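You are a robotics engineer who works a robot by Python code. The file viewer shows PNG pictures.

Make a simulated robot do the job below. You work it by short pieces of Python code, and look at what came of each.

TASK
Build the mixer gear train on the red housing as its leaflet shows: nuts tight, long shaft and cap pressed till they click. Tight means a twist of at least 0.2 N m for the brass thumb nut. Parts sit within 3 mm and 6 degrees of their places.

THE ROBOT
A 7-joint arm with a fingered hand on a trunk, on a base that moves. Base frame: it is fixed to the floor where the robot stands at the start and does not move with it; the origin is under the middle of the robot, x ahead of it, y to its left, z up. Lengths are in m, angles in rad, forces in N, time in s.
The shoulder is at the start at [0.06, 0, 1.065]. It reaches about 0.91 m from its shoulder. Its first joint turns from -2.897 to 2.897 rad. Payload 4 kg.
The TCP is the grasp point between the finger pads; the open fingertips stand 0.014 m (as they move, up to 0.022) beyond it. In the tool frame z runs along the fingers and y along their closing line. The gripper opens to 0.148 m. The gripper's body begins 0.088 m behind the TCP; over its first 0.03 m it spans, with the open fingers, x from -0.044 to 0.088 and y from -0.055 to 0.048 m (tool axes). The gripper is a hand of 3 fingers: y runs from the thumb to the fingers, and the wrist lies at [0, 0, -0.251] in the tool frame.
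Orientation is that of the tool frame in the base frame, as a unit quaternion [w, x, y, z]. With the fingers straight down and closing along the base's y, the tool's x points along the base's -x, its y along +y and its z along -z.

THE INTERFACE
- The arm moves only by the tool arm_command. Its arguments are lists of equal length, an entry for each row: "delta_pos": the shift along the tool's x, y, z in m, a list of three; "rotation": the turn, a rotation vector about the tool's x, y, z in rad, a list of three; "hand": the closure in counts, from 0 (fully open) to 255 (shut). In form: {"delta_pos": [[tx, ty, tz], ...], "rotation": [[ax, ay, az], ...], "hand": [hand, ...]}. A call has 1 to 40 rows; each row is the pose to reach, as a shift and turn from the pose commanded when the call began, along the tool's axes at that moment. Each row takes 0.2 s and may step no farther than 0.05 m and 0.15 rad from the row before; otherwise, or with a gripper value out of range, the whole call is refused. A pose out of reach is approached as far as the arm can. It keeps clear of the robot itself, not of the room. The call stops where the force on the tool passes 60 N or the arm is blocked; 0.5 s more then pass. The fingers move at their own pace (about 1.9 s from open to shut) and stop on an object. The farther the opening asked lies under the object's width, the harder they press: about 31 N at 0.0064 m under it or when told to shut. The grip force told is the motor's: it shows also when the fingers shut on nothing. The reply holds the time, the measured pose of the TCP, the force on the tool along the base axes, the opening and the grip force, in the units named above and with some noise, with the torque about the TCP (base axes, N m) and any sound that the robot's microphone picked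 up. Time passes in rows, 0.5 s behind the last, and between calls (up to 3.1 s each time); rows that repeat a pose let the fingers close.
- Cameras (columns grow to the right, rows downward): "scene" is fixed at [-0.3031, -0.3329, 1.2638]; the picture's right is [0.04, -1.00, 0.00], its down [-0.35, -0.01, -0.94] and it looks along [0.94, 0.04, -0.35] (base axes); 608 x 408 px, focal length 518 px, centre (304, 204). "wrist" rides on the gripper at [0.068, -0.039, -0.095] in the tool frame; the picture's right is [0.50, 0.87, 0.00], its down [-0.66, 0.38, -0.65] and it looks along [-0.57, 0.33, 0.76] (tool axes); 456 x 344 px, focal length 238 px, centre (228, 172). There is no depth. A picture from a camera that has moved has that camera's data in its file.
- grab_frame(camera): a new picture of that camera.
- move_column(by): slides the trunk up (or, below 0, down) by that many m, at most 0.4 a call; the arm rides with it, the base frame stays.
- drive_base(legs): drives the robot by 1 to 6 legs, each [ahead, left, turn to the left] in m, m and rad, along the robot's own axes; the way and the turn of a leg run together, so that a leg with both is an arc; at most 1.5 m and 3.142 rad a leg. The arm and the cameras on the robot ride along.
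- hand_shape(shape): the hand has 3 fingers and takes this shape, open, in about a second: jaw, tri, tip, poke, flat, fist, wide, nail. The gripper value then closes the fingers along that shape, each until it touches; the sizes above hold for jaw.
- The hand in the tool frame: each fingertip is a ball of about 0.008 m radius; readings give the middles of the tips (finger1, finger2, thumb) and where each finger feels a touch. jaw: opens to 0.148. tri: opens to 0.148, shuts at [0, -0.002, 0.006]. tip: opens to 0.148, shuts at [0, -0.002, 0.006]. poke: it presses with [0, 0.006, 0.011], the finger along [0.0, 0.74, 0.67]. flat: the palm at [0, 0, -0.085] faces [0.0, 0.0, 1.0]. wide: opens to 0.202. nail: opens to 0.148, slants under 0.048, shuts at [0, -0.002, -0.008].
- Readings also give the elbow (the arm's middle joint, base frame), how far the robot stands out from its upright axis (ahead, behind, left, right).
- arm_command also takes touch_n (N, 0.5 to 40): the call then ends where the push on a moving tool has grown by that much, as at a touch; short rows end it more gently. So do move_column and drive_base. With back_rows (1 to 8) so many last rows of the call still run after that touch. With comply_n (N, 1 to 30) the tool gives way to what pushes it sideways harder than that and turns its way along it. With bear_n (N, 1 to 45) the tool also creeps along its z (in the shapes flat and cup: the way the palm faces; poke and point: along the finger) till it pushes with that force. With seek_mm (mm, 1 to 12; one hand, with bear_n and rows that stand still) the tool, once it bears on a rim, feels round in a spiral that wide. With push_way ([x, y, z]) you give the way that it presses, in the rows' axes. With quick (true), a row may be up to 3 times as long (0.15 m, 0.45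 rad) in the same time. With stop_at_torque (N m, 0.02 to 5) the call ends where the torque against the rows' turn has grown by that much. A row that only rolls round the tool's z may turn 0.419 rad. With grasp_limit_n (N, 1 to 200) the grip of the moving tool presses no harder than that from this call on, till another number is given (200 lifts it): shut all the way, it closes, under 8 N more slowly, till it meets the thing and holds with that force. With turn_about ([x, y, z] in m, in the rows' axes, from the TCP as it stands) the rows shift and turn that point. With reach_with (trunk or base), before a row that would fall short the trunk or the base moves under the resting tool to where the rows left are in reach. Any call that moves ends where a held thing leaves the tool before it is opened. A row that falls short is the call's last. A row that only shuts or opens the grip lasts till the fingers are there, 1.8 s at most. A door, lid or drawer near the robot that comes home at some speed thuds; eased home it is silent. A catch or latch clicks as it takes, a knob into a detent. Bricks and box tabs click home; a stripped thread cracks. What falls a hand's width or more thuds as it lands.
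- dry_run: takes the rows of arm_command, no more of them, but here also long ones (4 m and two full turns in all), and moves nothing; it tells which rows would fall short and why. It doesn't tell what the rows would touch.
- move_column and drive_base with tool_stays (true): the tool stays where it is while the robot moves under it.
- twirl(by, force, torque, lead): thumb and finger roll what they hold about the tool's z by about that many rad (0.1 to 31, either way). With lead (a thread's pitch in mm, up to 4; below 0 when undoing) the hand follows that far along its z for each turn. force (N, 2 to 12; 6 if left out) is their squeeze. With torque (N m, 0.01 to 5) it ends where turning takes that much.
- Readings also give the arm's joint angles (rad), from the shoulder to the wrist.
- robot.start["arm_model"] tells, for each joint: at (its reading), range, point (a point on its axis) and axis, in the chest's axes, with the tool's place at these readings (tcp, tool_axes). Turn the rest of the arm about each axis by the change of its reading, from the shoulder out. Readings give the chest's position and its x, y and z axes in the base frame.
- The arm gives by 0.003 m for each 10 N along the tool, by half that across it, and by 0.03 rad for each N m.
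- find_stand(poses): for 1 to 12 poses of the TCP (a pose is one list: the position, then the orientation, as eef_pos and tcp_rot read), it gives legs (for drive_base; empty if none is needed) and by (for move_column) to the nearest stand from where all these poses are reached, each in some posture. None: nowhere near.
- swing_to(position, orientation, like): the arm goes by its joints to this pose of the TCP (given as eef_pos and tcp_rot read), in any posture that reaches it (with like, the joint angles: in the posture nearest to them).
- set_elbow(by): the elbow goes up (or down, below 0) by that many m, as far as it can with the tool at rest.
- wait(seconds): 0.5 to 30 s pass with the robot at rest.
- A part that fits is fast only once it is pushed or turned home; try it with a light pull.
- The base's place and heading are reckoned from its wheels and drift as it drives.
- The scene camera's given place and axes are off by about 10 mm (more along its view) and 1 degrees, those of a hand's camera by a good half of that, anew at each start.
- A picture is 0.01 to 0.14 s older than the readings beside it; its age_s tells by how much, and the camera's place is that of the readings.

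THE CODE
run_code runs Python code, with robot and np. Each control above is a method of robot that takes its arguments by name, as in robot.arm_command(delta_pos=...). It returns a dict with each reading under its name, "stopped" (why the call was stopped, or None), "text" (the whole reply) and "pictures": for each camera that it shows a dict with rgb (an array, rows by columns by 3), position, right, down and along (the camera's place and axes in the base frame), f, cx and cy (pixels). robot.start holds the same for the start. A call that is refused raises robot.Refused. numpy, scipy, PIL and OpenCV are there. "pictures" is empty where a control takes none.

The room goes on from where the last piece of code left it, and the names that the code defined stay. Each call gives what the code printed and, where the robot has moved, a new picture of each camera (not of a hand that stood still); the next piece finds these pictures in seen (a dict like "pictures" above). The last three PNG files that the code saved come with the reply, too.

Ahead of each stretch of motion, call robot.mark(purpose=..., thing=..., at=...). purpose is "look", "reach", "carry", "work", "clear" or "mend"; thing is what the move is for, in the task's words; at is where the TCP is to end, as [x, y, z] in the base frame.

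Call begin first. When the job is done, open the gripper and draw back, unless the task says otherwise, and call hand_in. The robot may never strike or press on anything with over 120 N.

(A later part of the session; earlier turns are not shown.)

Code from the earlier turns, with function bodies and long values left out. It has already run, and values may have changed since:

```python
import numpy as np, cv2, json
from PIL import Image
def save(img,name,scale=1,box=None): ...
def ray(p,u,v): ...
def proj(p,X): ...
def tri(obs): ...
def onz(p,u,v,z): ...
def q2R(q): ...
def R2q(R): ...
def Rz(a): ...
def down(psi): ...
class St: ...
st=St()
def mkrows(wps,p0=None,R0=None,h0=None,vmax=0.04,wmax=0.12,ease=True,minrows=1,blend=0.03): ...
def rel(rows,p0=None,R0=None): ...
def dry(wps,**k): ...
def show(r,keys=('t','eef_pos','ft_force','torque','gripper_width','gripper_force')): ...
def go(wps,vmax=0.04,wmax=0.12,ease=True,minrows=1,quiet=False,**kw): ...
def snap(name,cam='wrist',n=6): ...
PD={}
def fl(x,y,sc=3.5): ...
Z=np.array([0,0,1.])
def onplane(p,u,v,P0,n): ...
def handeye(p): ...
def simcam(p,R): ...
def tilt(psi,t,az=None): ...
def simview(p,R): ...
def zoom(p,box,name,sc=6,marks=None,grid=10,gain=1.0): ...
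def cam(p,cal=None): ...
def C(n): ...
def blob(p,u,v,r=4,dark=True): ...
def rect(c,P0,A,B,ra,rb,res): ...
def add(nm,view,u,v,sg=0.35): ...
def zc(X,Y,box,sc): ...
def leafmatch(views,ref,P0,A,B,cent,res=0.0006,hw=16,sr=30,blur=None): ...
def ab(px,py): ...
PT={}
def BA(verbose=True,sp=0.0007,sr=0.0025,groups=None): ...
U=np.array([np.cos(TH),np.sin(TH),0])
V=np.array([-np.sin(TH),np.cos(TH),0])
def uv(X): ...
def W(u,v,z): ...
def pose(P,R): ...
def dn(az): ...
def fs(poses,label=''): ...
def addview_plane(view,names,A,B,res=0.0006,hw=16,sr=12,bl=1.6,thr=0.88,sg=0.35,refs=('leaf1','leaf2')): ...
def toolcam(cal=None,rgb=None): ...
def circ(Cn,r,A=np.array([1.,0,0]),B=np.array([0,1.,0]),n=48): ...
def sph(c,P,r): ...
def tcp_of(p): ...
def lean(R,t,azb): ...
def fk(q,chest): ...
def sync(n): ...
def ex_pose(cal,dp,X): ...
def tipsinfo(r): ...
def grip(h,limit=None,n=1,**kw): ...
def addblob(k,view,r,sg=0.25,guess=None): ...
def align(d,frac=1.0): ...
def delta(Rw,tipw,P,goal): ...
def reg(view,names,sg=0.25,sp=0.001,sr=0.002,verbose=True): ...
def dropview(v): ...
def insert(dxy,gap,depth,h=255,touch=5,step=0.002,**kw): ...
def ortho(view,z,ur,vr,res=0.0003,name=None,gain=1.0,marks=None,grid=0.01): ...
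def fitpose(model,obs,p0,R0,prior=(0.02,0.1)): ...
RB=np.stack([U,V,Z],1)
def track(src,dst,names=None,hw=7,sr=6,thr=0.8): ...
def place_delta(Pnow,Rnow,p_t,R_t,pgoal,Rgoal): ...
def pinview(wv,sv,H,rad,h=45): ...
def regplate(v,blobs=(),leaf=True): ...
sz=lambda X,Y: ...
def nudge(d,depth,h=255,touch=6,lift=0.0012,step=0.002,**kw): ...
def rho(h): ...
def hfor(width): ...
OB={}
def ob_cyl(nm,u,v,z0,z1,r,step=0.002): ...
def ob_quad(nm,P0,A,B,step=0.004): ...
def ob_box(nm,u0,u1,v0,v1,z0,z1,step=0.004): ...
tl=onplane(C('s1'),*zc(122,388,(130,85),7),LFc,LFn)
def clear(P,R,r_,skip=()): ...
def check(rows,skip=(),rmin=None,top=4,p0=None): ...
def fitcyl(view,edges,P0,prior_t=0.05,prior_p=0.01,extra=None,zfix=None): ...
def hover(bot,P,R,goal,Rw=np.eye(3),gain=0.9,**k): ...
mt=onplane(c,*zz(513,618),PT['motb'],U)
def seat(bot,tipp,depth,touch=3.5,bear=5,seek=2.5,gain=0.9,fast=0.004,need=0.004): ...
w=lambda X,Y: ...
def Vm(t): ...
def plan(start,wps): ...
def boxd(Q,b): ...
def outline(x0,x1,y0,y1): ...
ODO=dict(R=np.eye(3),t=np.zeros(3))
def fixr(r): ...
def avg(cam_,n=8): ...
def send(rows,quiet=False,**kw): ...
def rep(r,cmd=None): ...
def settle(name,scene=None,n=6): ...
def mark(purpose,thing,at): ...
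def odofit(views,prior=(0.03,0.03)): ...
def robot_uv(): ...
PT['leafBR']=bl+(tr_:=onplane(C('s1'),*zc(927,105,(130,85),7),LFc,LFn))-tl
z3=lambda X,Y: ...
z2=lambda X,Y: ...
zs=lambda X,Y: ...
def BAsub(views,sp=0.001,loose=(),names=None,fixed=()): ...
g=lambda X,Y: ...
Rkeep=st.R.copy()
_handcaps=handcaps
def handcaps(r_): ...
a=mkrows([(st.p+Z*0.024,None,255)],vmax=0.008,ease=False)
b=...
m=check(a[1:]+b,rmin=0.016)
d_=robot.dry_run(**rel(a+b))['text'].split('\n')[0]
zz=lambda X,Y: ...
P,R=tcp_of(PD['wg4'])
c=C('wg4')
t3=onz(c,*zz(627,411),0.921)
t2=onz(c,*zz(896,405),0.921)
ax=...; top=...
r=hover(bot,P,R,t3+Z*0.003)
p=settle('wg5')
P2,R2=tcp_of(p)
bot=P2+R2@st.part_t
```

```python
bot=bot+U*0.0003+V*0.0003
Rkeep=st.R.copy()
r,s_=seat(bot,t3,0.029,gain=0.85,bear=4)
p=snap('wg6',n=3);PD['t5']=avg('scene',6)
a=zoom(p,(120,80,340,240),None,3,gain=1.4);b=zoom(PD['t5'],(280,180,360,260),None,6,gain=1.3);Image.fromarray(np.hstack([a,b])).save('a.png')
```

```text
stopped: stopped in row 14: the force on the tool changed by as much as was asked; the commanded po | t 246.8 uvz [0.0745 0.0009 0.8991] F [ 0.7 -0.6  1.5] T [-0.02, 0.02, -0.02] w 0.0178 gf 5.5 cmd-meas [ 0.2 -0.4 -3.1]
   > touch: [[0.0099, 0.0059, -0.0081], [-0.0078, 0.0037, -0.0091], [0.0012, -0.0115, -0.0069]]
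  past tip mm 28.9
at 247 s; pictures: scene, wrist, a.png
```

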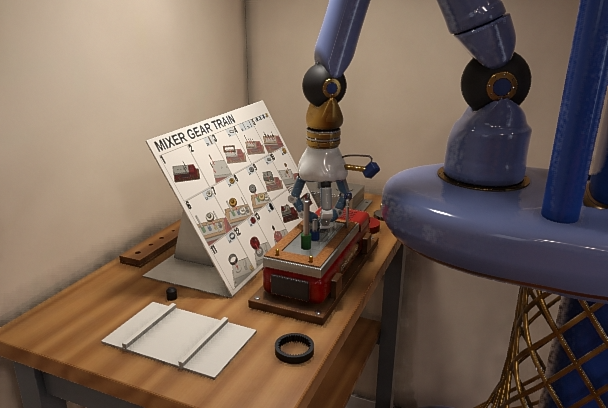

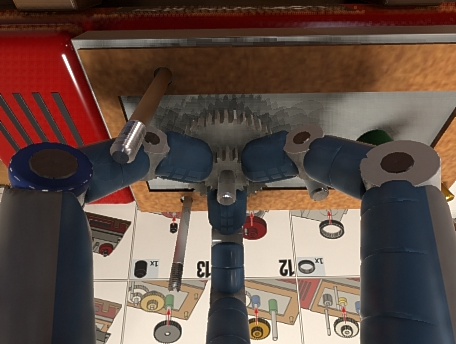

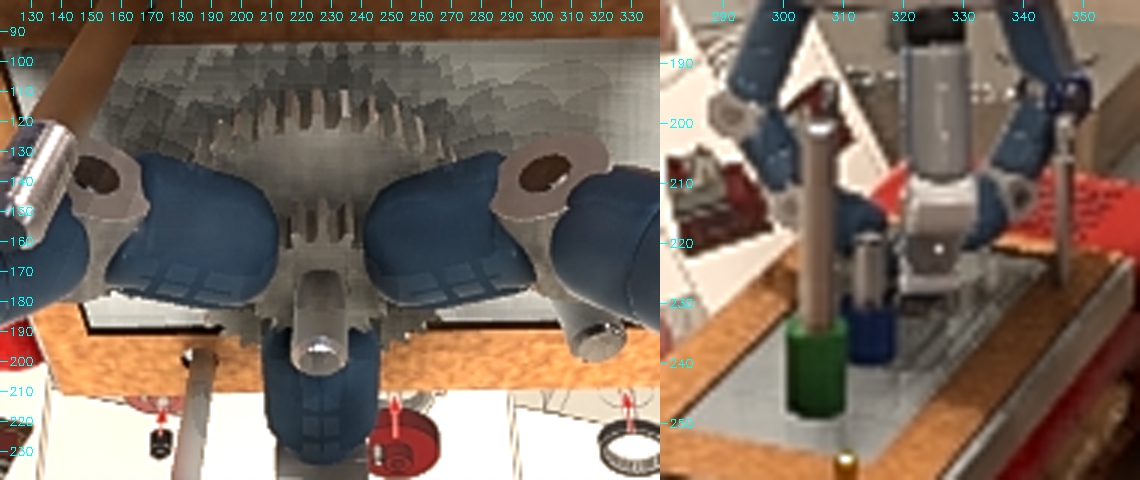

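```python
gt=uv(onz(C('rack2'),167,224,0.803));print('gusset tip',gt,'stand plate edge',uv(onz(C('rack2'),173,235,0.803)),'nut2',uv(onz(C('rack3'),212,216,0.814)),'wall edge',uv(onz(C('rack2'),288,150,0.80)))
ob_quad('gusset2',W(gt[0],gt[1],0.803),W(0,0.215,1.0)-W(0,gt[1],0.803),U*0.004)
ob_cyl('white',0.075,0,0.892,0.8995,0.026);ob_cyl('whitep',0.075,0,0.8995,0.907,0.012)
BG=W(0.302,0.344,0)
for az in (0,15,30,45): print(az,end='');check([(BG+Z*z,dn(az),hfor(0.032)) for z in (0.807,1.1)],skip=('brass',))
```

```text
gusset tip [0.2583 0.2884 0.803 ] stand plate edge [0.281  0.2908 0.803 ] nut2 [0.2017 0.3373 0.814 ] wall edge [0.1634 0.3978 0.8   ]
0  clear mm: [('backwall', np.float64(2.8), 'f1prox', 1), ('bin', np.float64(5.6), 'f2mid', 0), ('gusset2', np.float64(6.9), 'thprox', 0), ('leafback', np.float64(18.8), 'thprox', 1)]
15  clear mm: [('bin', np.float64(7.3), 'f2mid', 0), ('leafback', np.float64(12.5), 'thprox', 1), ('backwall', np.float64(12.8), 'f1prox', 1), ('gusset2', np.float64(14.7), 'thprox', 0)]
30  clear mm: [('leafback', np.float64(10.3), 'thprox', 1), ('bin', np.float64(11.4), 'f2prox', 0), ('leaflet', np.float64(13.7), 'thprox', 1), ('backwall', np.float64(25.9), 'f1prox', 1)]
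45  clear mm: [('leafback', np.float64(4.4), 'cam', 1), ('leaflet', np.float64(8.1), 'cam', 1), ('backwall', np.float64(13.0), 'f2prox', 1), ('gusset2', np.float64(18.1), 'cam', 0)]
at 247 s; pictures: none, as the robot has not moved
```

```python
def forearm(r=None):
    r=r or st.last;q=r['joint angles'];P,T=fk(q,np.zeros(3));Rc=ODO['R']@np.array(r['chest axes']).T
    P=P@Rc.T+r['chest position'];a,b=P[4],P[5];d=(a-b)/np.linalg.norm(a-b)
    E=np.array([tl+(tr_-tl)*f+V*0.002 for f in np.linspace(0,1,200)]);t=np.clip((E-b)@d,0,0.3);dist=np.linalg.norm(E-b-t[:,None]*d,axis=1);i=dist.argmin()
    print('  elbow',uv(P[3]),'forearm dir',(RB.T@d).round(2),'axis to leaflet edge %.3f at %.3f from wrist'%(dist[i],t[i]),'fk tcp',uv(P[7]));return b,d
h=hfor(0.030)
mark('clear','white gear',st.p+Z*0.07)
r=send([(st.p+Z*0.001,st.R,h)],quiet=True)
RBG=dn(25)
mark('reach','brass gear',BG+Z*0.807)
rows=mkrows([(st.p+Z*0.06,None,h),(W(0.12,0.07,1.02),dn(70)),(W(0.22,0.19,1.105),dn(40)),(W(0.29,0.30,1.105),RBG),(W(0.302,0.347,1.075),None),(W(0.302,0.346,0.90),None)],vmax=0.035)
m=check(rows,skip=('sh3','white','whitep','yellow'));d_=robot.dry_run(**rel(rows))['text'].split('\n')[0];print(d_)
assert m>0.002 and d_.startswith('every')
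r=send(rows);forearm()
p=settle('bg1','t6');c=C('bg1')
save(np.clip(p['rgb']*1.4,0,255),'a.png',2);zoom(PD['t6'],(280,185,360,265),'b.png',7,gain=1.2);
```

```text
clear mm: [('sh2', np.float64(6.7), 'f1tip', 0), ('studF', np.float64(9.1), 'thmid', 1), ('leafback', np.float64(13.9), 'thprox', 17), ('studR', np.float64(15.0), 'f2tip', 0)]
every row is in reach
stopped: no | t 252.6 uvz [0.3003 0.345  0.8976] F [-0.3 -0.9 -0.1] T [-0.01, -0.01, 0.01] w 0.0288 gf 0.1 cmd-meas [1.7 1.  2.4]
  elbow [0.2543 0.0511 1.2802] forearm dir [-0.14 -0.85  0.5 ] axis to leaflet edge 0.116 at 0.032 from wrist fk tcp [0.3015 0.3443 0.898 ]
at 253 s; pictures: scene, wrist, a.png, b.png
```

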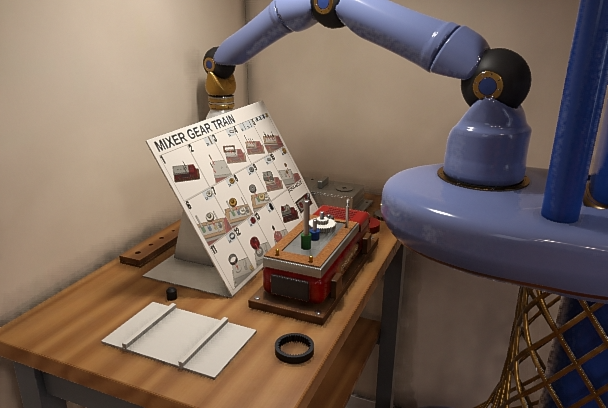

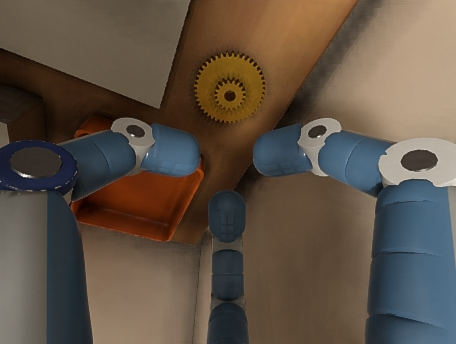

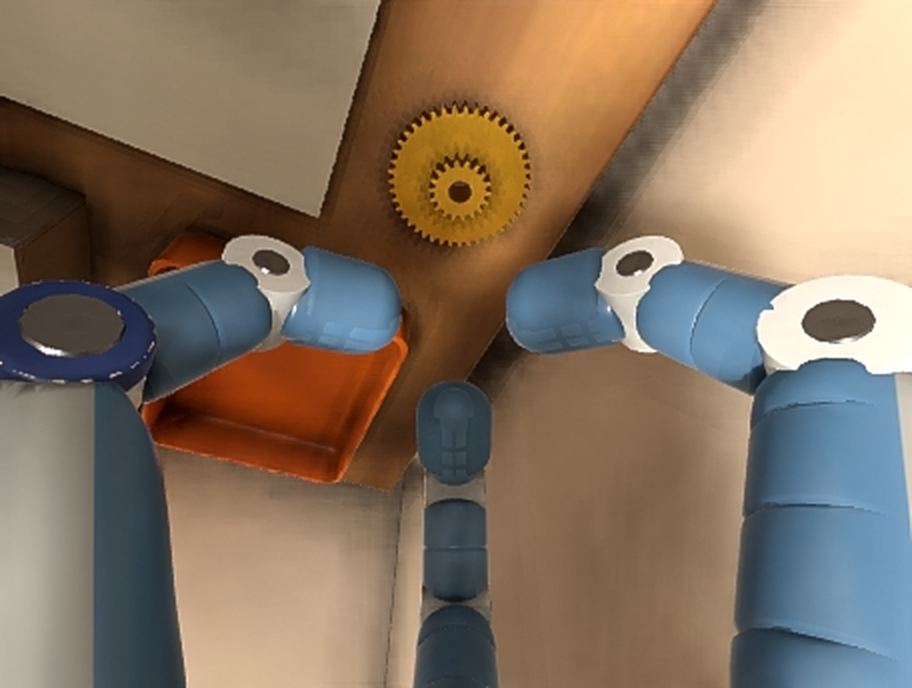

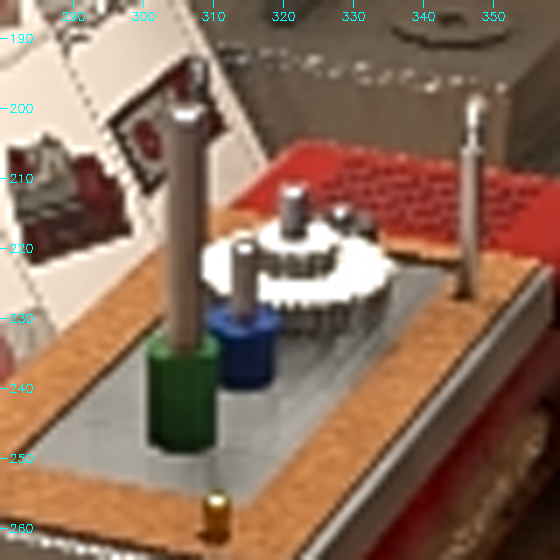

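```python
import inspect
print(list(OB.keys()));print(list(PD.keys()));print({k:uv(v).round(4).tolist() for k,v in PT.items() if not k.startswith('L')})
```

```text
['leaflet', 'leafback', 'studR', 'studF', 'motor', 'sh2', 'sh3', 'shL', 'dA', 'dB', 'housing', 'housing2', 'hbase', 'cap', 'ring', 'tray', 'rail1', 'rail2', 'yellow', 'blue', 'pinion', 'green', 'endwall', 'backwall', 'cover', 'coverfl', 'rib', 'bin', 'grey', 'hub', 'hubtop', 'nut1', 'brass', 'chest', 'gusset2', 'white', 'whitep']
['w0', 's0', 'leaf1', 's1', 'leaf2', 'leaf3', 'rack1', 's2', 'rack2', 'rack3', 'g_d2', 'pre_dB', 's3', 'pre_dB2', 's4', 'in_dB', 's5', 'rack4', 's6', 'pre_dA', 's7', 's8', 'gk1', 's9', 'gk2', 'gk3', 's10', 'gk3b', 'gk4', 's11', 'gk5', 's12', 'rack5', 's13', 'pre_s2', 's14', 'in_s2', 's15', 'rack6', 's16', 'pre_s3', 's17', 'in_s3', 's18', 'rack7', 's19', 'pre_L', 's20', 'pre_L2', 's21', 'in_L', 's22', 'y1', 's23', 'y2', 'y3', 's24', 'y4', 'y5', 's25', 'b1', 's26', 'b2', 's27', 'b3', 'b4', 'b5', 's28', 'b6', 'n1', 's29', 'n2', 's30', 'n3', 'n4', 'g1', 's31', 'g2', 's32', 'g3', 'g4', 's33', 'fl1', 's34', 'fl2', 't1', 'fl3', 't2', 'wg1', 't3', 'wg2', 'wg3', 'wg4', 't4', 'wg5', 'wg6', 't5', 'bg1', 't6']
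{'green': [-0.2319, -0.0197, 0.8239], 'pinion': [-0.1253, 0.0187, 0.8152], 'yellow': [-0.1122, 0.1228, 0.8071], 'blue': [-0.109, 0.2471, 0.8155], 'dowB': [-0.0526, -0.0301, 0.8838], 'dowA': [-0.0527, 0.0295, 0.8838], 'holeL': [-0.002, -0.0006, 0.8838], 'hole2': [0.0371, -0.0002, 0.8839], 'hole3': [0.0749, -0.0001, 0.8839], 'screw2': [-0.0819, -0.0555, 0.8159], 'screw1': [-0.0818, 0.0547, 0.8159], 'gh1': [-0.2461, 0.056, 0.815], 'gh2': [-0.1683, 0.0552, 0.815], 'gh3': [-0.2353, 0.2094, 0.8151], 'gh4': [-0.1755, 0.2088, 0.8151], 'longtop': [-0.0256, 0.3497, 0.9071], 'gin1': [-0.2384, 0.0345, 0.815], 'gin2': [-0.1771, 0.0342, 0.815], 'gin3': [-0.2357, 0.1921, 0.815], 'gin4': [-0.1747, 0.1915, 0.815], 'trayc1': [-0.2671, 0.0219, 0.8038], 'standc': [-0.0787, 0.2966, 0.8024], 'lf_leaf1_0': [-0.0289, 0.1739, 0.923], 'lf_leaf1_1': [0.0517, 0.1744, 0.9237], 'lf_leaf1_2': [0.1316, 0.1748, 0.9244], 'lf_leaf1_3': [-0.029, 0.131, 0.8488], 'lf_leaf1_4': [0.052, 0.1302, 0.8469], 'lf_leaf1_5': [0.1322, 0.1279, 0.843], 'lf_leaf1_6': [0.0005, 0.148, 0.8781], 'lf_leaf1_7': [0.0817, 0.1478, 0.878], 'lf_leaf1_8': [0.1612, 0.1478, 0.8776], 'lf_leaf1_9': [0.1619, 0.1922, 0.9542], 'lf_leaf1_10': [0.0007, 0.1919, 0.954], 'lf_leaf1_11': [0.0202, 0.1481, 0.8778], 'lf_leaf1_12': [0.1013, 0.1479, 0.8777], 'lf_leaf1_13': [-0.0592, 0.1483, 0.8795], 'lf_leaf1_14': [0.194, 0.138, 0.8602], 'lf_leaf1_15': [0.2382, 0.1246, 0.8368], 'lf_leaf1_16': [0.1947, 0.1786, 0.9306], 'lf_leaf1_17': [0.1142, 0.221, 1.0039], 'lf_leaf1_18': [0.1529, 0.2083, 0.9832], 'lf_leaf1_19': [0.1956, 0.2117, 0.9878], 'lf_leaf1_20': [0.0508, 0.2135, 0.9913], 'lf_leaf1_21': [0.1628, 0.2364, 1.0297], 'lf_leaf1_22': [-0.002, 0.2137, 0.9929], 'lf_leaf1_23': [-0.0503, 0.2318, 1.0149], 'lf_leaf1_24': [0.0977, 0.1924, 0.9545], 'lf_leaf1_25':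 [0.1781, 0.1921, 0.9542], 'lf_leaf1_26': [0.017, 0.1924, 0.9548], 'lf_leaf2_0': [0.3223, 0.1929, 0.9549], 'lf_leaf2_1': [0.26, 0.1929, 0.9549], 'lf_leaf2_2': [0.2962, 0.177, 0.9276], 'lf_leaf2_3': [0.2877, 0.17, 0.9151], 'lf_leaf2_4': [0.276, 0.1293, 0.8451], 'lf_leaf2_5': [0.3139, 0.1281, 0.8441], 'lf_leaf2_6': [0.278, 0.2185, 0.999], 'lf_leaf2_7': [0.3108, 0.2154, 0.9939], 'lf_leaf2_8': [0.3155, 0.2303, 1.0392], 'lf_leaf2_9': [0.2602, 0.2367, 1.0322], 'lf_leaf2_10': [0.0582, 0.2475, 1.0504], 'lf_leaf2_11': [0.0974, 0.2475, 1.0504], 'lf_leaf2_12': [0.1375, 0.2602, 1.0656], 's1top': [0.0138, 0.3495, 0.8581], 's2top': [0.0489, 0.3496, 0.8581], 'd1top': [0.0891, 0.3497, 0.8338], 'longb': [-0.0272, 0.3497, 0.8166], 's1b': [0.0134, 0.3494, 0.8166], 's2b': [0.0487, 0.3497, 0.8166], 'd1b': [0.0886, 0.3498, 0.8166], 'd2top': [0.124, 0.3497, 0.8338], 'd2b': [0.1236, 0.3499, 0.8166], 'captop': [-0.1166, 0.2027, 0.8179], 'studRb': [0.1016, 0.0391, 0.8839], 'studRt': [0.1014, 0.0396, 0.9429], 'studFb': [0.1021, -0.0389, 0.8838], 'motb': [0.1099, 0.0, 0.8838], 'mott': [0.1069, -0.0009, 0.9042], 'sh2top': [0.037, -0.0002, 0.921], 'sh3top': [0.0754, 0.0001, 0.921], 'shLtop': [-0.0016, 0.0002, 0.9698], 'leafBR': [0.3431, 0.1069, 0.8062], 'leafg45': [0.2527, 0.1105, 0.8126], 'leafg45m': [0.2506, 0.153, 0.8861], 'edge1': [0.0, 0.0, 0.0], 'white': [0.4822, -0.0408, 0.8152], 'grey': [0.3912, -0.0427, 0.8083], 'covL': [0.4228, 0.0741, 0.846], 'covS1': [0.3833, 0.177, 0.8424], 'covD1': [0.3928, 0.0231, 0.805], 'covD2': [0.4527, 0.023, 0.805], 'hub': [0.3031, -0.0175, 0.8291], 'nut1': [0.2858, 0.0479, 0.8142], 'hubpin': [0.317, -0.0144, 0.8244], 'screw3': [0.2286, -0.0549, 0.8159], 'screw4': [0.2279, 0.0544, 0.8159], 'covC1': [0.3731, 0.037, 0.8424], 'studFt': [0.1017, -0.039, 0.943]}
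at 253 s; pictures: none, as the robot has not moved
```

```python
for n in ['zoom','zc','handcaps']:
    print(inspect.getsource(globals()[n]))
c=C('bg1')
X=onz(c,229.5,95.5,0.8155);print(uv(X), uv(PD['bg1']['eef']), uv(tcp_of(PD['bg1'])[0]))
save(PD['bg1']['rgb'],'a.png',2)
zoom(c,(170,40,290,160),'b.png',7,[circ(X,0.0043),circ(X-Z*0.007,0.028),circ(X,0.0105)],1.0)
forearm()
print(st.last['fingertips'])
```

```text
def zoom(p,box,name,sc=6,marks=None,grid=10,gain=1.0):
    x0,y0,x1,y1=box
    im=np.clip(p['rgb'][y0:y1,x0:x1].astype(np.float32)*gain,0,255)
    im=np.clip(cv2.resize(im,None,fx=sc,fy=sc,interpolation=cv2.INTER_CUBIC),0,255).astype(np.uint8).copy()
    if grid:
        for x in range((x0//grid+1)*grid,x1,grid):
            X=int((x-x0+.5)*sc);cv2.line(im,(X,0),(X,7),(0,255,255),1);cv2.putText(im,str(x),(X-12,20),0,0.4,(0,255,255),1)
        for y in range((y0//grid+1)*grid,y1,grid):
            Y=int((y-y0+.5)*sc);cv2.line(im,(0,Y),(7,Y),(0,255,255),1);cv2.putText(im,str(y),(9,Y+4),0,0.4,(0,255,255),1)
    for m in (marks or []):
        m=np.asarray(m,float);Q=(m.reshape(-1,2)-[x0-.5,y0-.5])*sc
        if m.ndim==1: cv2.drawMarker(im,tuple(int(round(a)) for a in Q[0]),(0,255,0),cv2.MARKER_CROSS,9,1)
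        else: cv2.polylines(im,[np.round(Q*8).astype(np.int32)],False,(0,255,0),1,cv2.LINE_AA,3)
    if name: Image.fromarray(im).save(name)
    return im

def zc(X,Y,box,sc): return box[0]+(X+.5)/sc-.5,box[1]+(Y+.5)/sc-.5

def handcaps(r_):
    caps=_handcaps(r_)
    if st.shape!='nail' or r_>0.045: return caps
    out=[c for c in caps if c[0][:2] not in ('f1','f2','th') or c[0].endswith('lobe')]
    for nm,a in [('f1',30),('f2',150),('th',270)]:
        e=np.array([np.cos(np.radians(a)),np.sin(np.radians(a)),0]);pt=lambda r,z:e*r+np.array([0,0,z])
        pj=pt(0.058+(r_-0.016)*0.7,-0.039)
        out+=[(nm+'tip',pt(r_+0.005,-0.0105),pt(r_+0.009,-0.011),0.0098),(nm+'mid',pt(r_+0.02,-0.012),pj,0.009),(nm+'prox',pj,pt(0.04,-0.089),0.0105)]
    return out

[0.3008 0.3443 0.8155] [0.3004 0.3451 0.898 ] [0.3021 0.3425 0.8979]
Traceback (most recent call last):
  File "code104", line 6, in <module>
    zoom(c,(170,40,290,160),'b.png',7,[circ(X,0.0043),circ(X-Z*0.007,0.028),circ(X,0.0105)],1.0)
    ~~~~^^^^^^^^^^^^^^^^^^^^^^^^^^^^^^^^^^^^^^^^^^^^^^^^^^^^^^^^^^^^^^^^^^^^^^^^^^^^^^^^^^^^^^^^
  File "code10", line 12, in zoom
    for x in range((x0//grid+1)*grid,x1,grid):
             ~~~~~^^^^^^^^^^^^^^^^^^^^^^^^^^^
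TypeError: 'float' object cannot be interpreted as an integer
at 253 s; pictures: a.png
```

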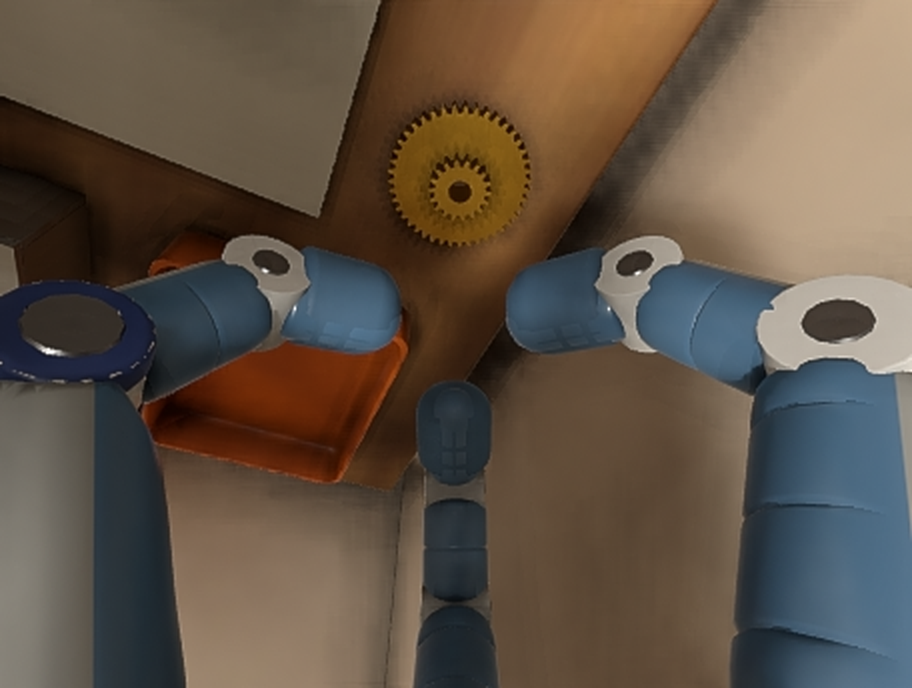

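```python
c=C('bg1')
X=onz(c,229.5,95.5,0.8155)
zoom(c,(180,40,280,140),'b.png',8,[proj(c,circ(X,0.0043)),proj(c,circ(X-Z*0.008,0.028)),proj(c,circ(X,0.0115))])
forearm()
print(st.last['fingertips'], st.last['text'])
print(PD['wg1'].keys())
for k in ['wg1','wg2','wg3','wg4','wg5','wg6']: print(k,uv(PD[k]['eef']),PD[k]['tips'])
```

```text
elbow [0.2542 0.0509 1.2805] forearm dir [-0.14 -0.85  0.5 ] axis to leaflet edge 0.117 at 0.032 from wrist fk tcp [0.3016 0.3448 0.8987]
[[0.0191, 0.0119, -0.0095], [-0.0202, 0.0112, -0.0074], [0.0, -0.0232, -0.0089]] t: 253.1
eef_pos: [0.9039, -0.0833, 0.898]
tcp_rot: [0.0, 0.221, 0.975, -0.001]
ft_force: [0.2, -0.2, -0.8]
mean force: [-0.36, 0.19, -0.15]
torque: [0.0, -0.02, -0.02]
gripper_width: 0.0288
gripper_force: 0.1
shape: nail
fingertips: [[0.0191, 0.0119, -0.0095], [-0.0202, 0.0112, -0.0074], [0.0, -0.0232, -0.0089]]
joint angles: [0.176, 1.079, -0.009, 1.019, 0.009, 1.044, -0.072]
elbow: [0.7558, -0.3416, 1.2811]
trunk travel left (down, up): [-0.589, 0.001]
robot x, y, heading: [0.5832, -0.6711, 1.234]
stands out: [0.713, 0.347, 0.327, 0.3]
chest position: [0.5838, -0.673, 1.1536]
chest axes: [[0.3286, 0.9445, -0.0001], [-0.9445, 0.3286, 0.0], [0.0, 0.0001, 1.0]]
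dict_keys(['position', 'right', 'down', 'along', 'f', 'cx', 'cy', 'age_s', 'rgb', 'noise', 'name', 'eef', 'R', 'cmd', 'tips', 'cam', 'dp'])
wg1 [ 0.4825 -0.0405  0.8439] [[0.0217, 0.013, -0.0089], [-0.0215, 0.0128, -0.0081], [0.0004, -0.0309, -0.007]]
wg2 [ 0.4808 -0.0414  0.8076] [[0.0214, 0.0126, -0.0084], [-0.0194, 0.0122, -0.0081], [0.0002, -0.024, -0.0082]]
wg3 [ 0.4821 -0.0406  0.8063] [[0.0135, 0.0078, -0.0088], [-0.013, 0.0075, -0.0087], [0.0004, -0.0161, -0.0091]]
wg4 [ 0.0739 -0.0011  0.9918] [[0.0133, 0.0086, -0.0078], [-0.012, 0.007, -0.0098], [0.0004, -0.0161, -0.0091]]
wg5 [ 0.0757 -0.0012  0.9315] [[0.0141, 0.0085, -0.0086], [-0.0134, 0.0066, -0.0083], [-0.0001, -0.017, -0.009]]
wg6 [0.0745 0.0009 0.8991] [[0.0141, 0.0085, -0.0086], [-0.0134, 0.0074, -0.0085], [-0.0002, -0.0157, -0.0089]]
at 253 s; pictures: b.png
```

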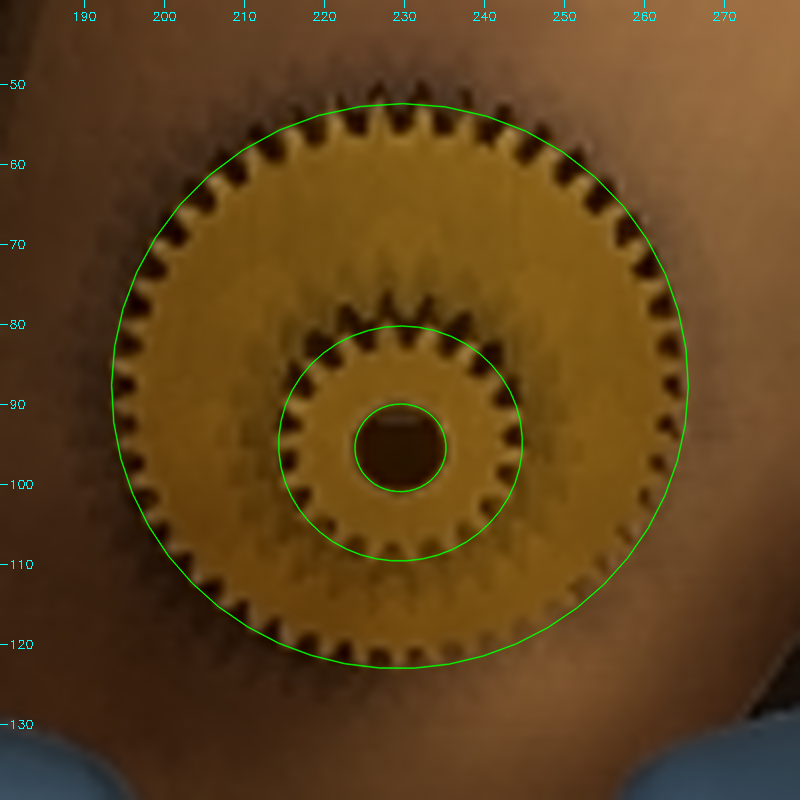

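```python
OB.pop('brass',None)
G=W(0.3007,0.3468,0.8075)
mark('reach','brass compound gear',G)
r=go([(G+Z*0.012,st.R)],vmax=0.03);forearm()
r=send([(G+Z*x,st.R,st.hand) for x in (0.007,0.003,0.001,-0.001,-0.003)],touch_n=3);forearm();tipsinfo(r)
snap('bg2')
c=C('bg2');save(PD['bg2']['rgb'],'a.png',2)
```

```text
stopped: no | t 254.4 uvz [0.3009 0.344  0.8194] F [ 0.1  0.6 -0.5] T [0.03, 0.01, -0.01] w 0.0288 gf 0.1 cmd-meas [-0.2  2.8  0.1]
  elbow [0.2566 0.0664 1.2312] forearm dir [-0.13 -0.8   0.59] axis to leaflet edge 0.056 at 0.067 from wrist fk tcp [0.3018 0.3451 0.8194]
stopped: stopped in row 5: the force on the tool changed by as much as was asked; the commanded pos | t 256.0 uvz [0.3014 0.3453 0.807 ] F [-0.2  0.8  1.5] T [0.02, 0.01, 0.0] w 0.0305 gf 0.1 cmd-meas [-0.7  1.5 -2.5]
   > touch: [[0.0155, 0.0099, 0.0009], -, -]
  elbow [0.2569 0.0687 1.2203] forearm dir [-0.13 -0.8   0.59] axis to leaflet edge 0.048 at 0.076 from wrist fk tcp [0.301  0.3471 0.8077]
   tips [[0.0201, 0.0108, -0.0082], [-0.0202, 0.0112, -0.0074], [0.0, -0.0232, -0.0089]] mean mm [-0.  -0.4 -8.2]
at 256 s; pictures: scene, wrist, a.png
```

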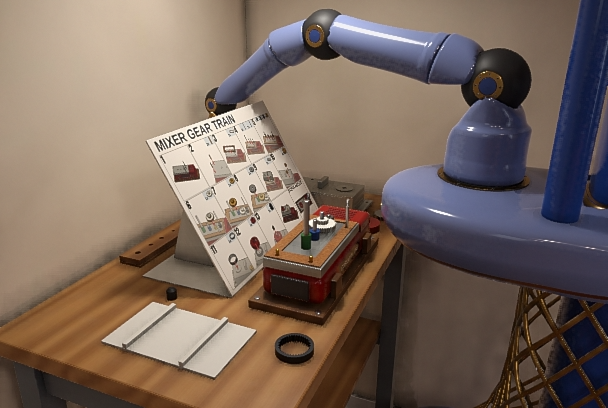

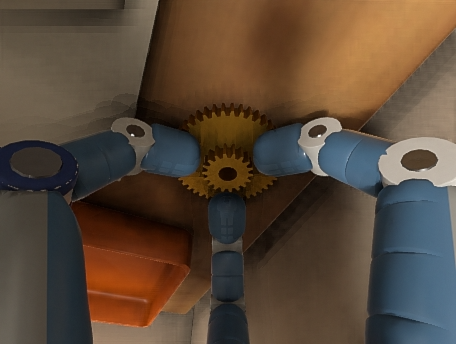

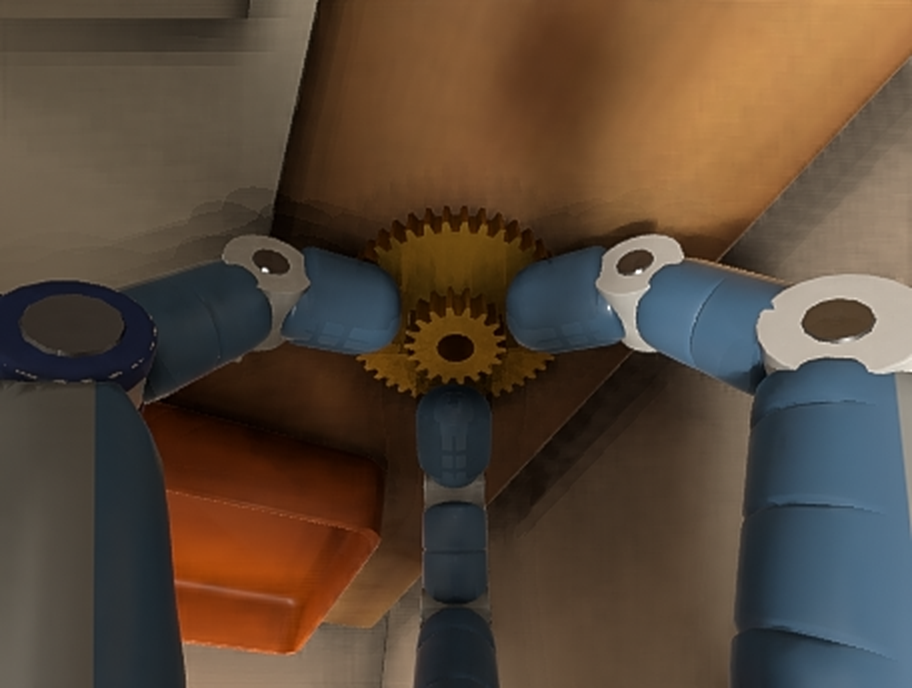

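```python
Rk=st.R.copy()
r=send([(st.p,st.R,255)]*4,grasp_limit_n=8,bear_n=3);tipsinfo(r);st.R=Rk
snap('bg3');save(PD['bg3']['rgb'],'a.png',2)
# plan of carry
RS2=dn(30)
wps=[(st.p+Z*0.024,st.R),(W(0.301,0.347,1.09),st.R),(W(0.27,0.30,1.115),st.R),(W(0.20,0.20,1.115),dn(27)),(W(0.07,0.04,1.04),RS2),(W(0.037,0.0,0.992),RS2)]
rows=mkrows(wps);check(rows,rmin=0.028)
print(robot.dry_run(**rel(rows))['text'])
```

```text
stopped: no | t 257.3 uvz [0.3006 0.3453 0.8065] F [-1.1  0.1  1.2] T [-0.01, 0.0, -0.01] w 0.0178 gf 7.7 cmd-meas [ 0.8 -0.   0.5]
   > mean force: [-0.32, 0.34, 2.71]
   > touch: [[0.0102, 0.0055, -0.008], [-0.0073, 0.0055, -0.0087], [-0.0001, -0.0123, -0.0068]]
   tips [[0.0141, 0.0072, -0.0091], [-0.0132, 0.007, -0.0088], [0.0003, -0.0158, -0.009]] mean mm [ 0.4 -0.5 -9. ]
  clear mm: [('leafback', np.float64(10.5), 'thprox', 6), ('leaflet', np.float64(13.7), 'thprox', 6), ('backwall', np.float64(16.8), 'f1prox', 6), ('bin', np.float64(19.8), 'f2mid', 0)]
every row is in reach
fingertips at the last pose, as now bent (base frame): [[0.527, -0.301, 1.001], [0.551, -0.312, 1.001], [0.531, -0.329, 1.001]]
at 257 s; pictures: scene, wrist, a.png
```

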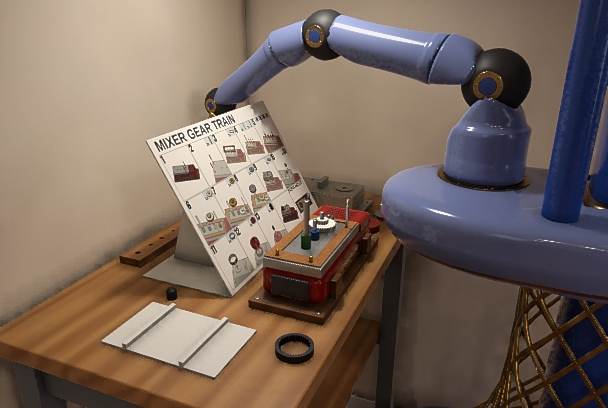

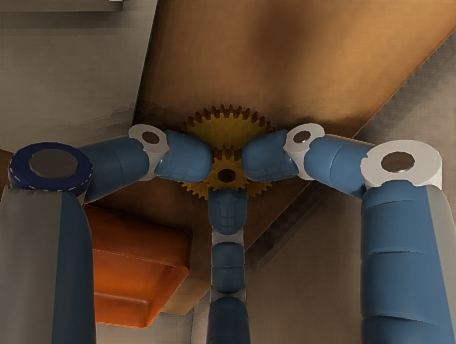

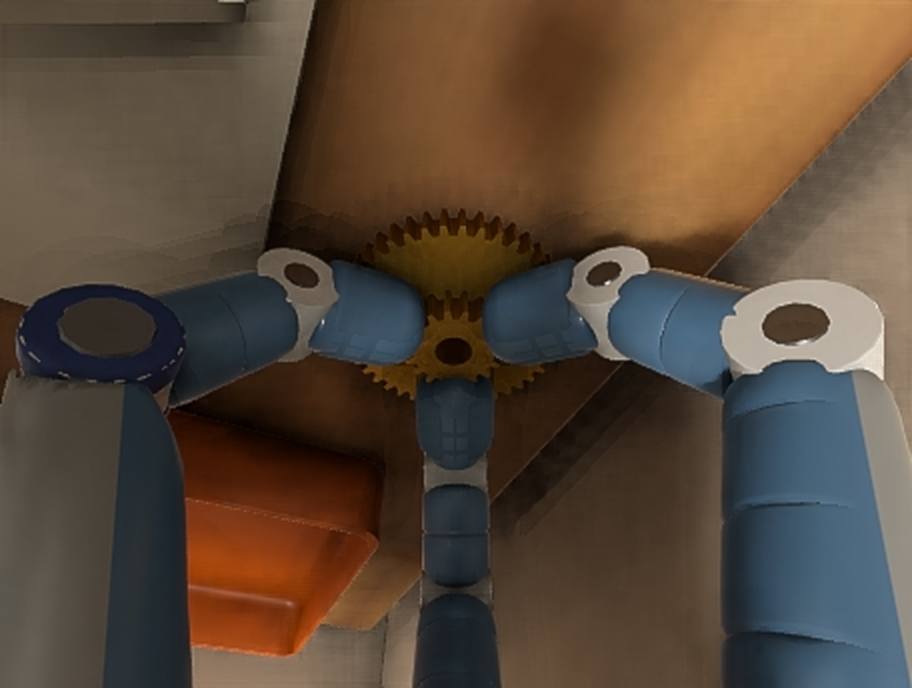

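```python
for az in (22,26,30,34,38,82,86,90,94,-30,-90):
    for r_ in (0.016,0.020):
        o=clear(W(0.037,0,0.907),dn(az),r_,skip=('sh2','blue'))
        b=sorted(o.items(),key=lambda x:x[1][0])[:4]
        print(az,r_,[(k,round(v[0]*1e3,1),v[1]) for k,v in b])
```

```text
22 0.016 [('sh3', np.float64(1.4), 'f2mid'), ('whitep', np.float64(2.5), 'f2tip'), ('studR', np.float64(7.1), 'f2prox'), ('white', np.float64(8.3), 'f2tip')]
22 0.02 [('whitep', np.float64(1.8), 'f2tip'), ('sh3', np.float64(1.9), 'f2tip'), ('studR', np.float64(5.0), 'f2prox'), ('white', np.float64(8.2), 'f2tip')]
26 0.016 [('whitep', np.float64(3.2), 'f2tip'), ('sh3', np.float64(3.9), 'f2mid'), ('studR', np.float64(5.3), 'f2prox'), ('green', np.float64(7.5), 'f1tip')]
26 0.02 [('whitep', np.float64(2.5), 'f2tip'), ('studR', np.float64(2.7), 'f2prox'), ('sh3', np.float64(3.8), 'f2tip'), ('green', np.float64(6.7), 'f1tip')]
30 0.016 [('whitep', np.float64(4.2), 'f2tip'), ('studR', np.float64(4.4), 'f2prox'), ('shL', np.float64(5.7), 'f1mid'), ('green', np.float64(6.2), 'f1tip')]
30 0.02 [('studR', np.float64(1.7), 'f2prox'), ('whitep', np.float64(3.5), 'f2tip'), ('green', np.float64(5.2), 'f1tip'), ('shL', np.float64(5.3), 'f1tip')]
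34 0.016 [('shL', np.float64(3.2), 'f1mid'), ('studR', np.float64(4.6), 'f2prox'), ('green', np.float64(4.8), 'f1mid'), ('whitep', np.float64(5.3), 'f2tip')]
34 0.02 [('studR', np.float64(1.9), 'f2prox'), ('shL', np.float64(3.3), 'f1tip'), ('green', np.float64(3.9), 'f1tip'), ('whitep', np.float64(4.7), 'f2tip')]
38 0.016 [('shL', np.float64(0.6), 'f1mid'), ('green', np.float64(3.5), 'f1mid'), ('studR', np.float64(6.0), 'f2prox'), ('whitep', np.float64(6.5), 'f2tip')]
38 0.02 [('shL', np.float64(1.3), 'f1mid'), ('green', np.float64(2.7), 'f1tip'), ('studR', np.float64(3.7), 'f2prox'), ('whitep', np.float64(6.0), 'f2tip')]
82 0.016 [('shL', np.float64(0.6), 'f1mid'), ('green', np.float64(3.5), 'f1mid'), ('studF', np.float64(6.2), 'thprox'), ('whitep', np.float64(6.5), 'thtip')]
82 0.02 [('shL', np.float64(1.3), 'f1mid'), ('green', np.float64(2.7), 'f1tip'), ('studF', np.float64(3.9), 'thprox'), ('whitep', np.float64(6.0), 'thtip')]
86 0.016 [('shL', np.float64(3.2), 'f1mid'), ('studF', np.float64(4.8), 'thprox'), ('green', np.float64(4.8), 'f1mid'), ('whitep', np.float64(5.3), 'thtip')]
86 0.02 [('studF', np.float64(2.1), 'thprox'), ('shL', np.float64(3.3), 'f1tip'), ('green', np.float64(3.9), 'f1tip'), ('whitep', np.float64(4.7), 'thtip')]
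90 0.016 [('whitep', np.float64(4.2), 'thtip'), ('studF', np.float64(4.6), 'thprox'), ('shL', np.float64(5.7), 'f1mid'), ('green', np.float64(6.2), 'f1tip')]
90 0.02 [('studF', np.float64(1.9), 'thprox'), ('whitep', np.float64(3.5), 'thtip'), ('green', np.float64(5.2), 'f1tip'), ('shL', np.float64(5.3), 'f1tip')]
94 0.016 [('whitep', np.float64(3.2), 'thtip'), ('sh3', np.float64(3.9), 'thmid'), ('studF', np.float64(5.4), 'thprox'), ('green', np.float64(7.5), 'f1tip')]
94 0.02 [('whitep', np.float64(2.5), 'thtip'), ('studF', np.float64(2.9), 'thprox'), ('sh3', np.float64(3.8), 'thtip'), ('green', np.float64(6.7), 'f1tip')]
-30 0.016 [('whitep', np.float64(4.2), 'f2tip'), ('studF', np.float64(4.6), 'f2prox'), ('shL', np.float64(5.7), 'thmid'), ('green', np.float64(6.2), 'thtip')]
-30 0.02 [('studF', np.float64(1.9), 'f2prox'), ('whitep', np.float64(3.5), 'f2tip'), ('green', np.float64(5.2), 'thtip'), ('shL', np.float64(5.3), 'thtip')]
-90 0.016 [('whitep', np.float64(4.2), 'f1tip'), ('studR', np.float64(4.4), 'f1prox'), ('shL', np.float64(5.7), 'thmid'), ('green', np.float64(6.2), 'thtip')]
-90 0.02 [('studR', np.float64(1.7), 'f1prox'), ('whitep', np.float64(3.5), 'f1tip'), ('green', np.float64(5.2), 'thtip'), ('shL', np.float64(5.3), 'thtip')]
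at 257 s; pictures: none, as the robot has not moved
```

```python
p0=st.p.copy()
rows=[(p0+Z*x,st.R,255) for x in (0.006,0.014,0.026)]
wps=[(W(0.301,0.347,1.05),st.R),(W(0.298,0.335,1.09),st.R),(W(0.28,0.30,1.105),st.R),(W(0.21,0.215,1.105),dn(27)),(W(0.075,0.04,1.035),RS2),(W(0.037,0.0,0.994),RS2)]
rows+=mkrows(wps,p0=rows[-1][0],h0=255,vmax=0.036)
print(len(rows));
rho_=rho
rho=lambda h:0.016
check(rows);rho=rho_
mark('carry','brass compound gear',W(0.037,0,0.907))
r=send(rows);tipsinfo(r)
settle('bg4','t7');save(PD['bg4']['rgb'],'a.png',2)
```

```text
24
  clear mm: [('bin', np.float64(18.1), 'f2prox', 0), ('leafback', np.float64(18.8), 'thprox', 8), ('backwall', np.float64(21.4), 'f1prox', 8), ('leaflet', np.float64(22.2), 'thprox', 8)]
stopped: no | t 262.7 uvz [0.0375 0.0015 0.995 ] F [-0.5  0.1 -0.9] T [0.03, 0.03, 0.0] w 0.0154 gf 7.7 cmd-meas [-0.5 -1.5 -1. ]
   > touch: [[0.0081, 0.0058, -0.0041], [-0.0087, 0.004, -0.0037], [-0.0024, -0.0101, -0.0009]]
   tips [[0.0132, 0.0082, -0.0082], [-0.013, 0.0079, -0.0081], [0.0003, -0.0158, -0.009]] mean mm [ 0.2  0.1 -8.4]
at 263 s; pictures: scene, wrist, a.png
```

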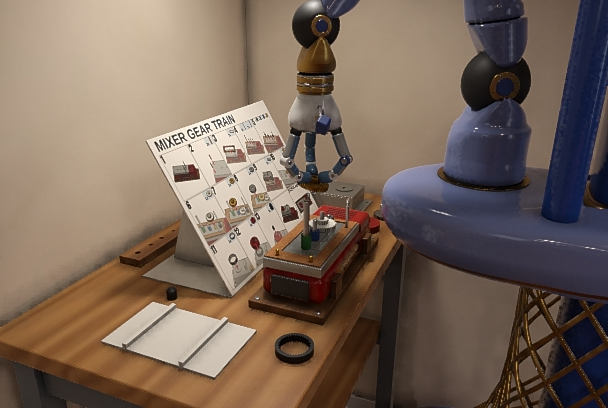

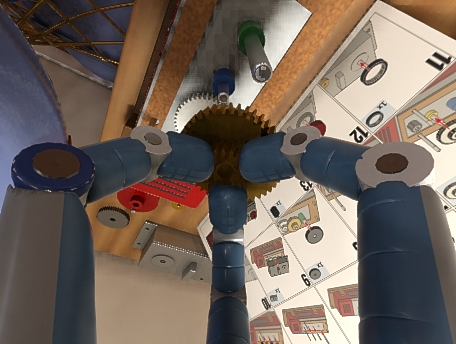

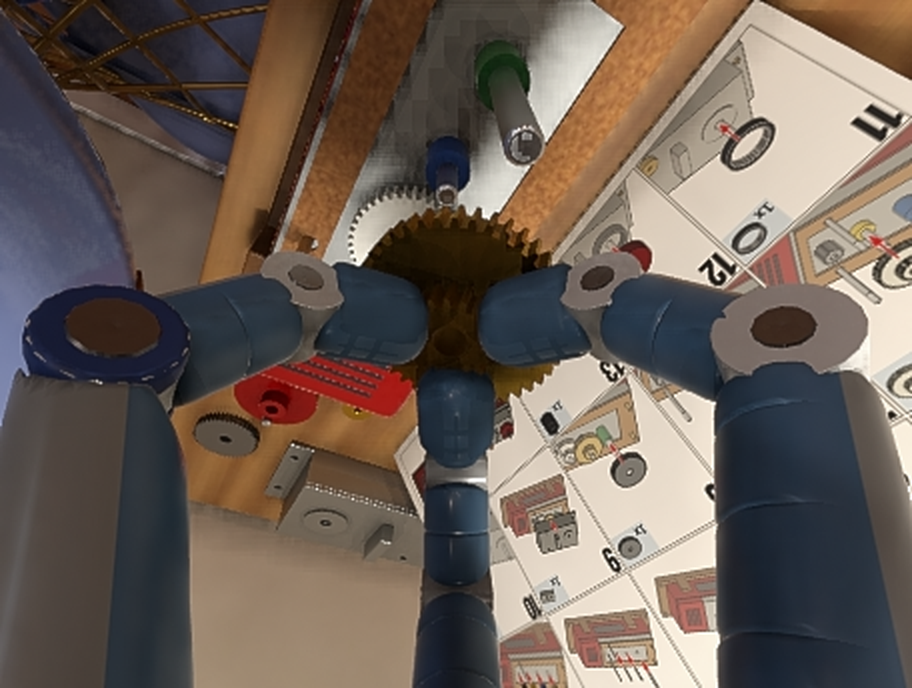

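```python
c=C('bg4')
zoom(c,(165,70,295,210),'a.png',7,gain=2.2)
zoom(C('bg3'),(165,70,295,210),'b.png',7,gain=1.6)
s=cam(PD['t7']);zoom(s,(280,140,360,220),'c.png',11,gain=1.6)
```

```text
at 263 s; pictures: a.png, b.png, c.png
```

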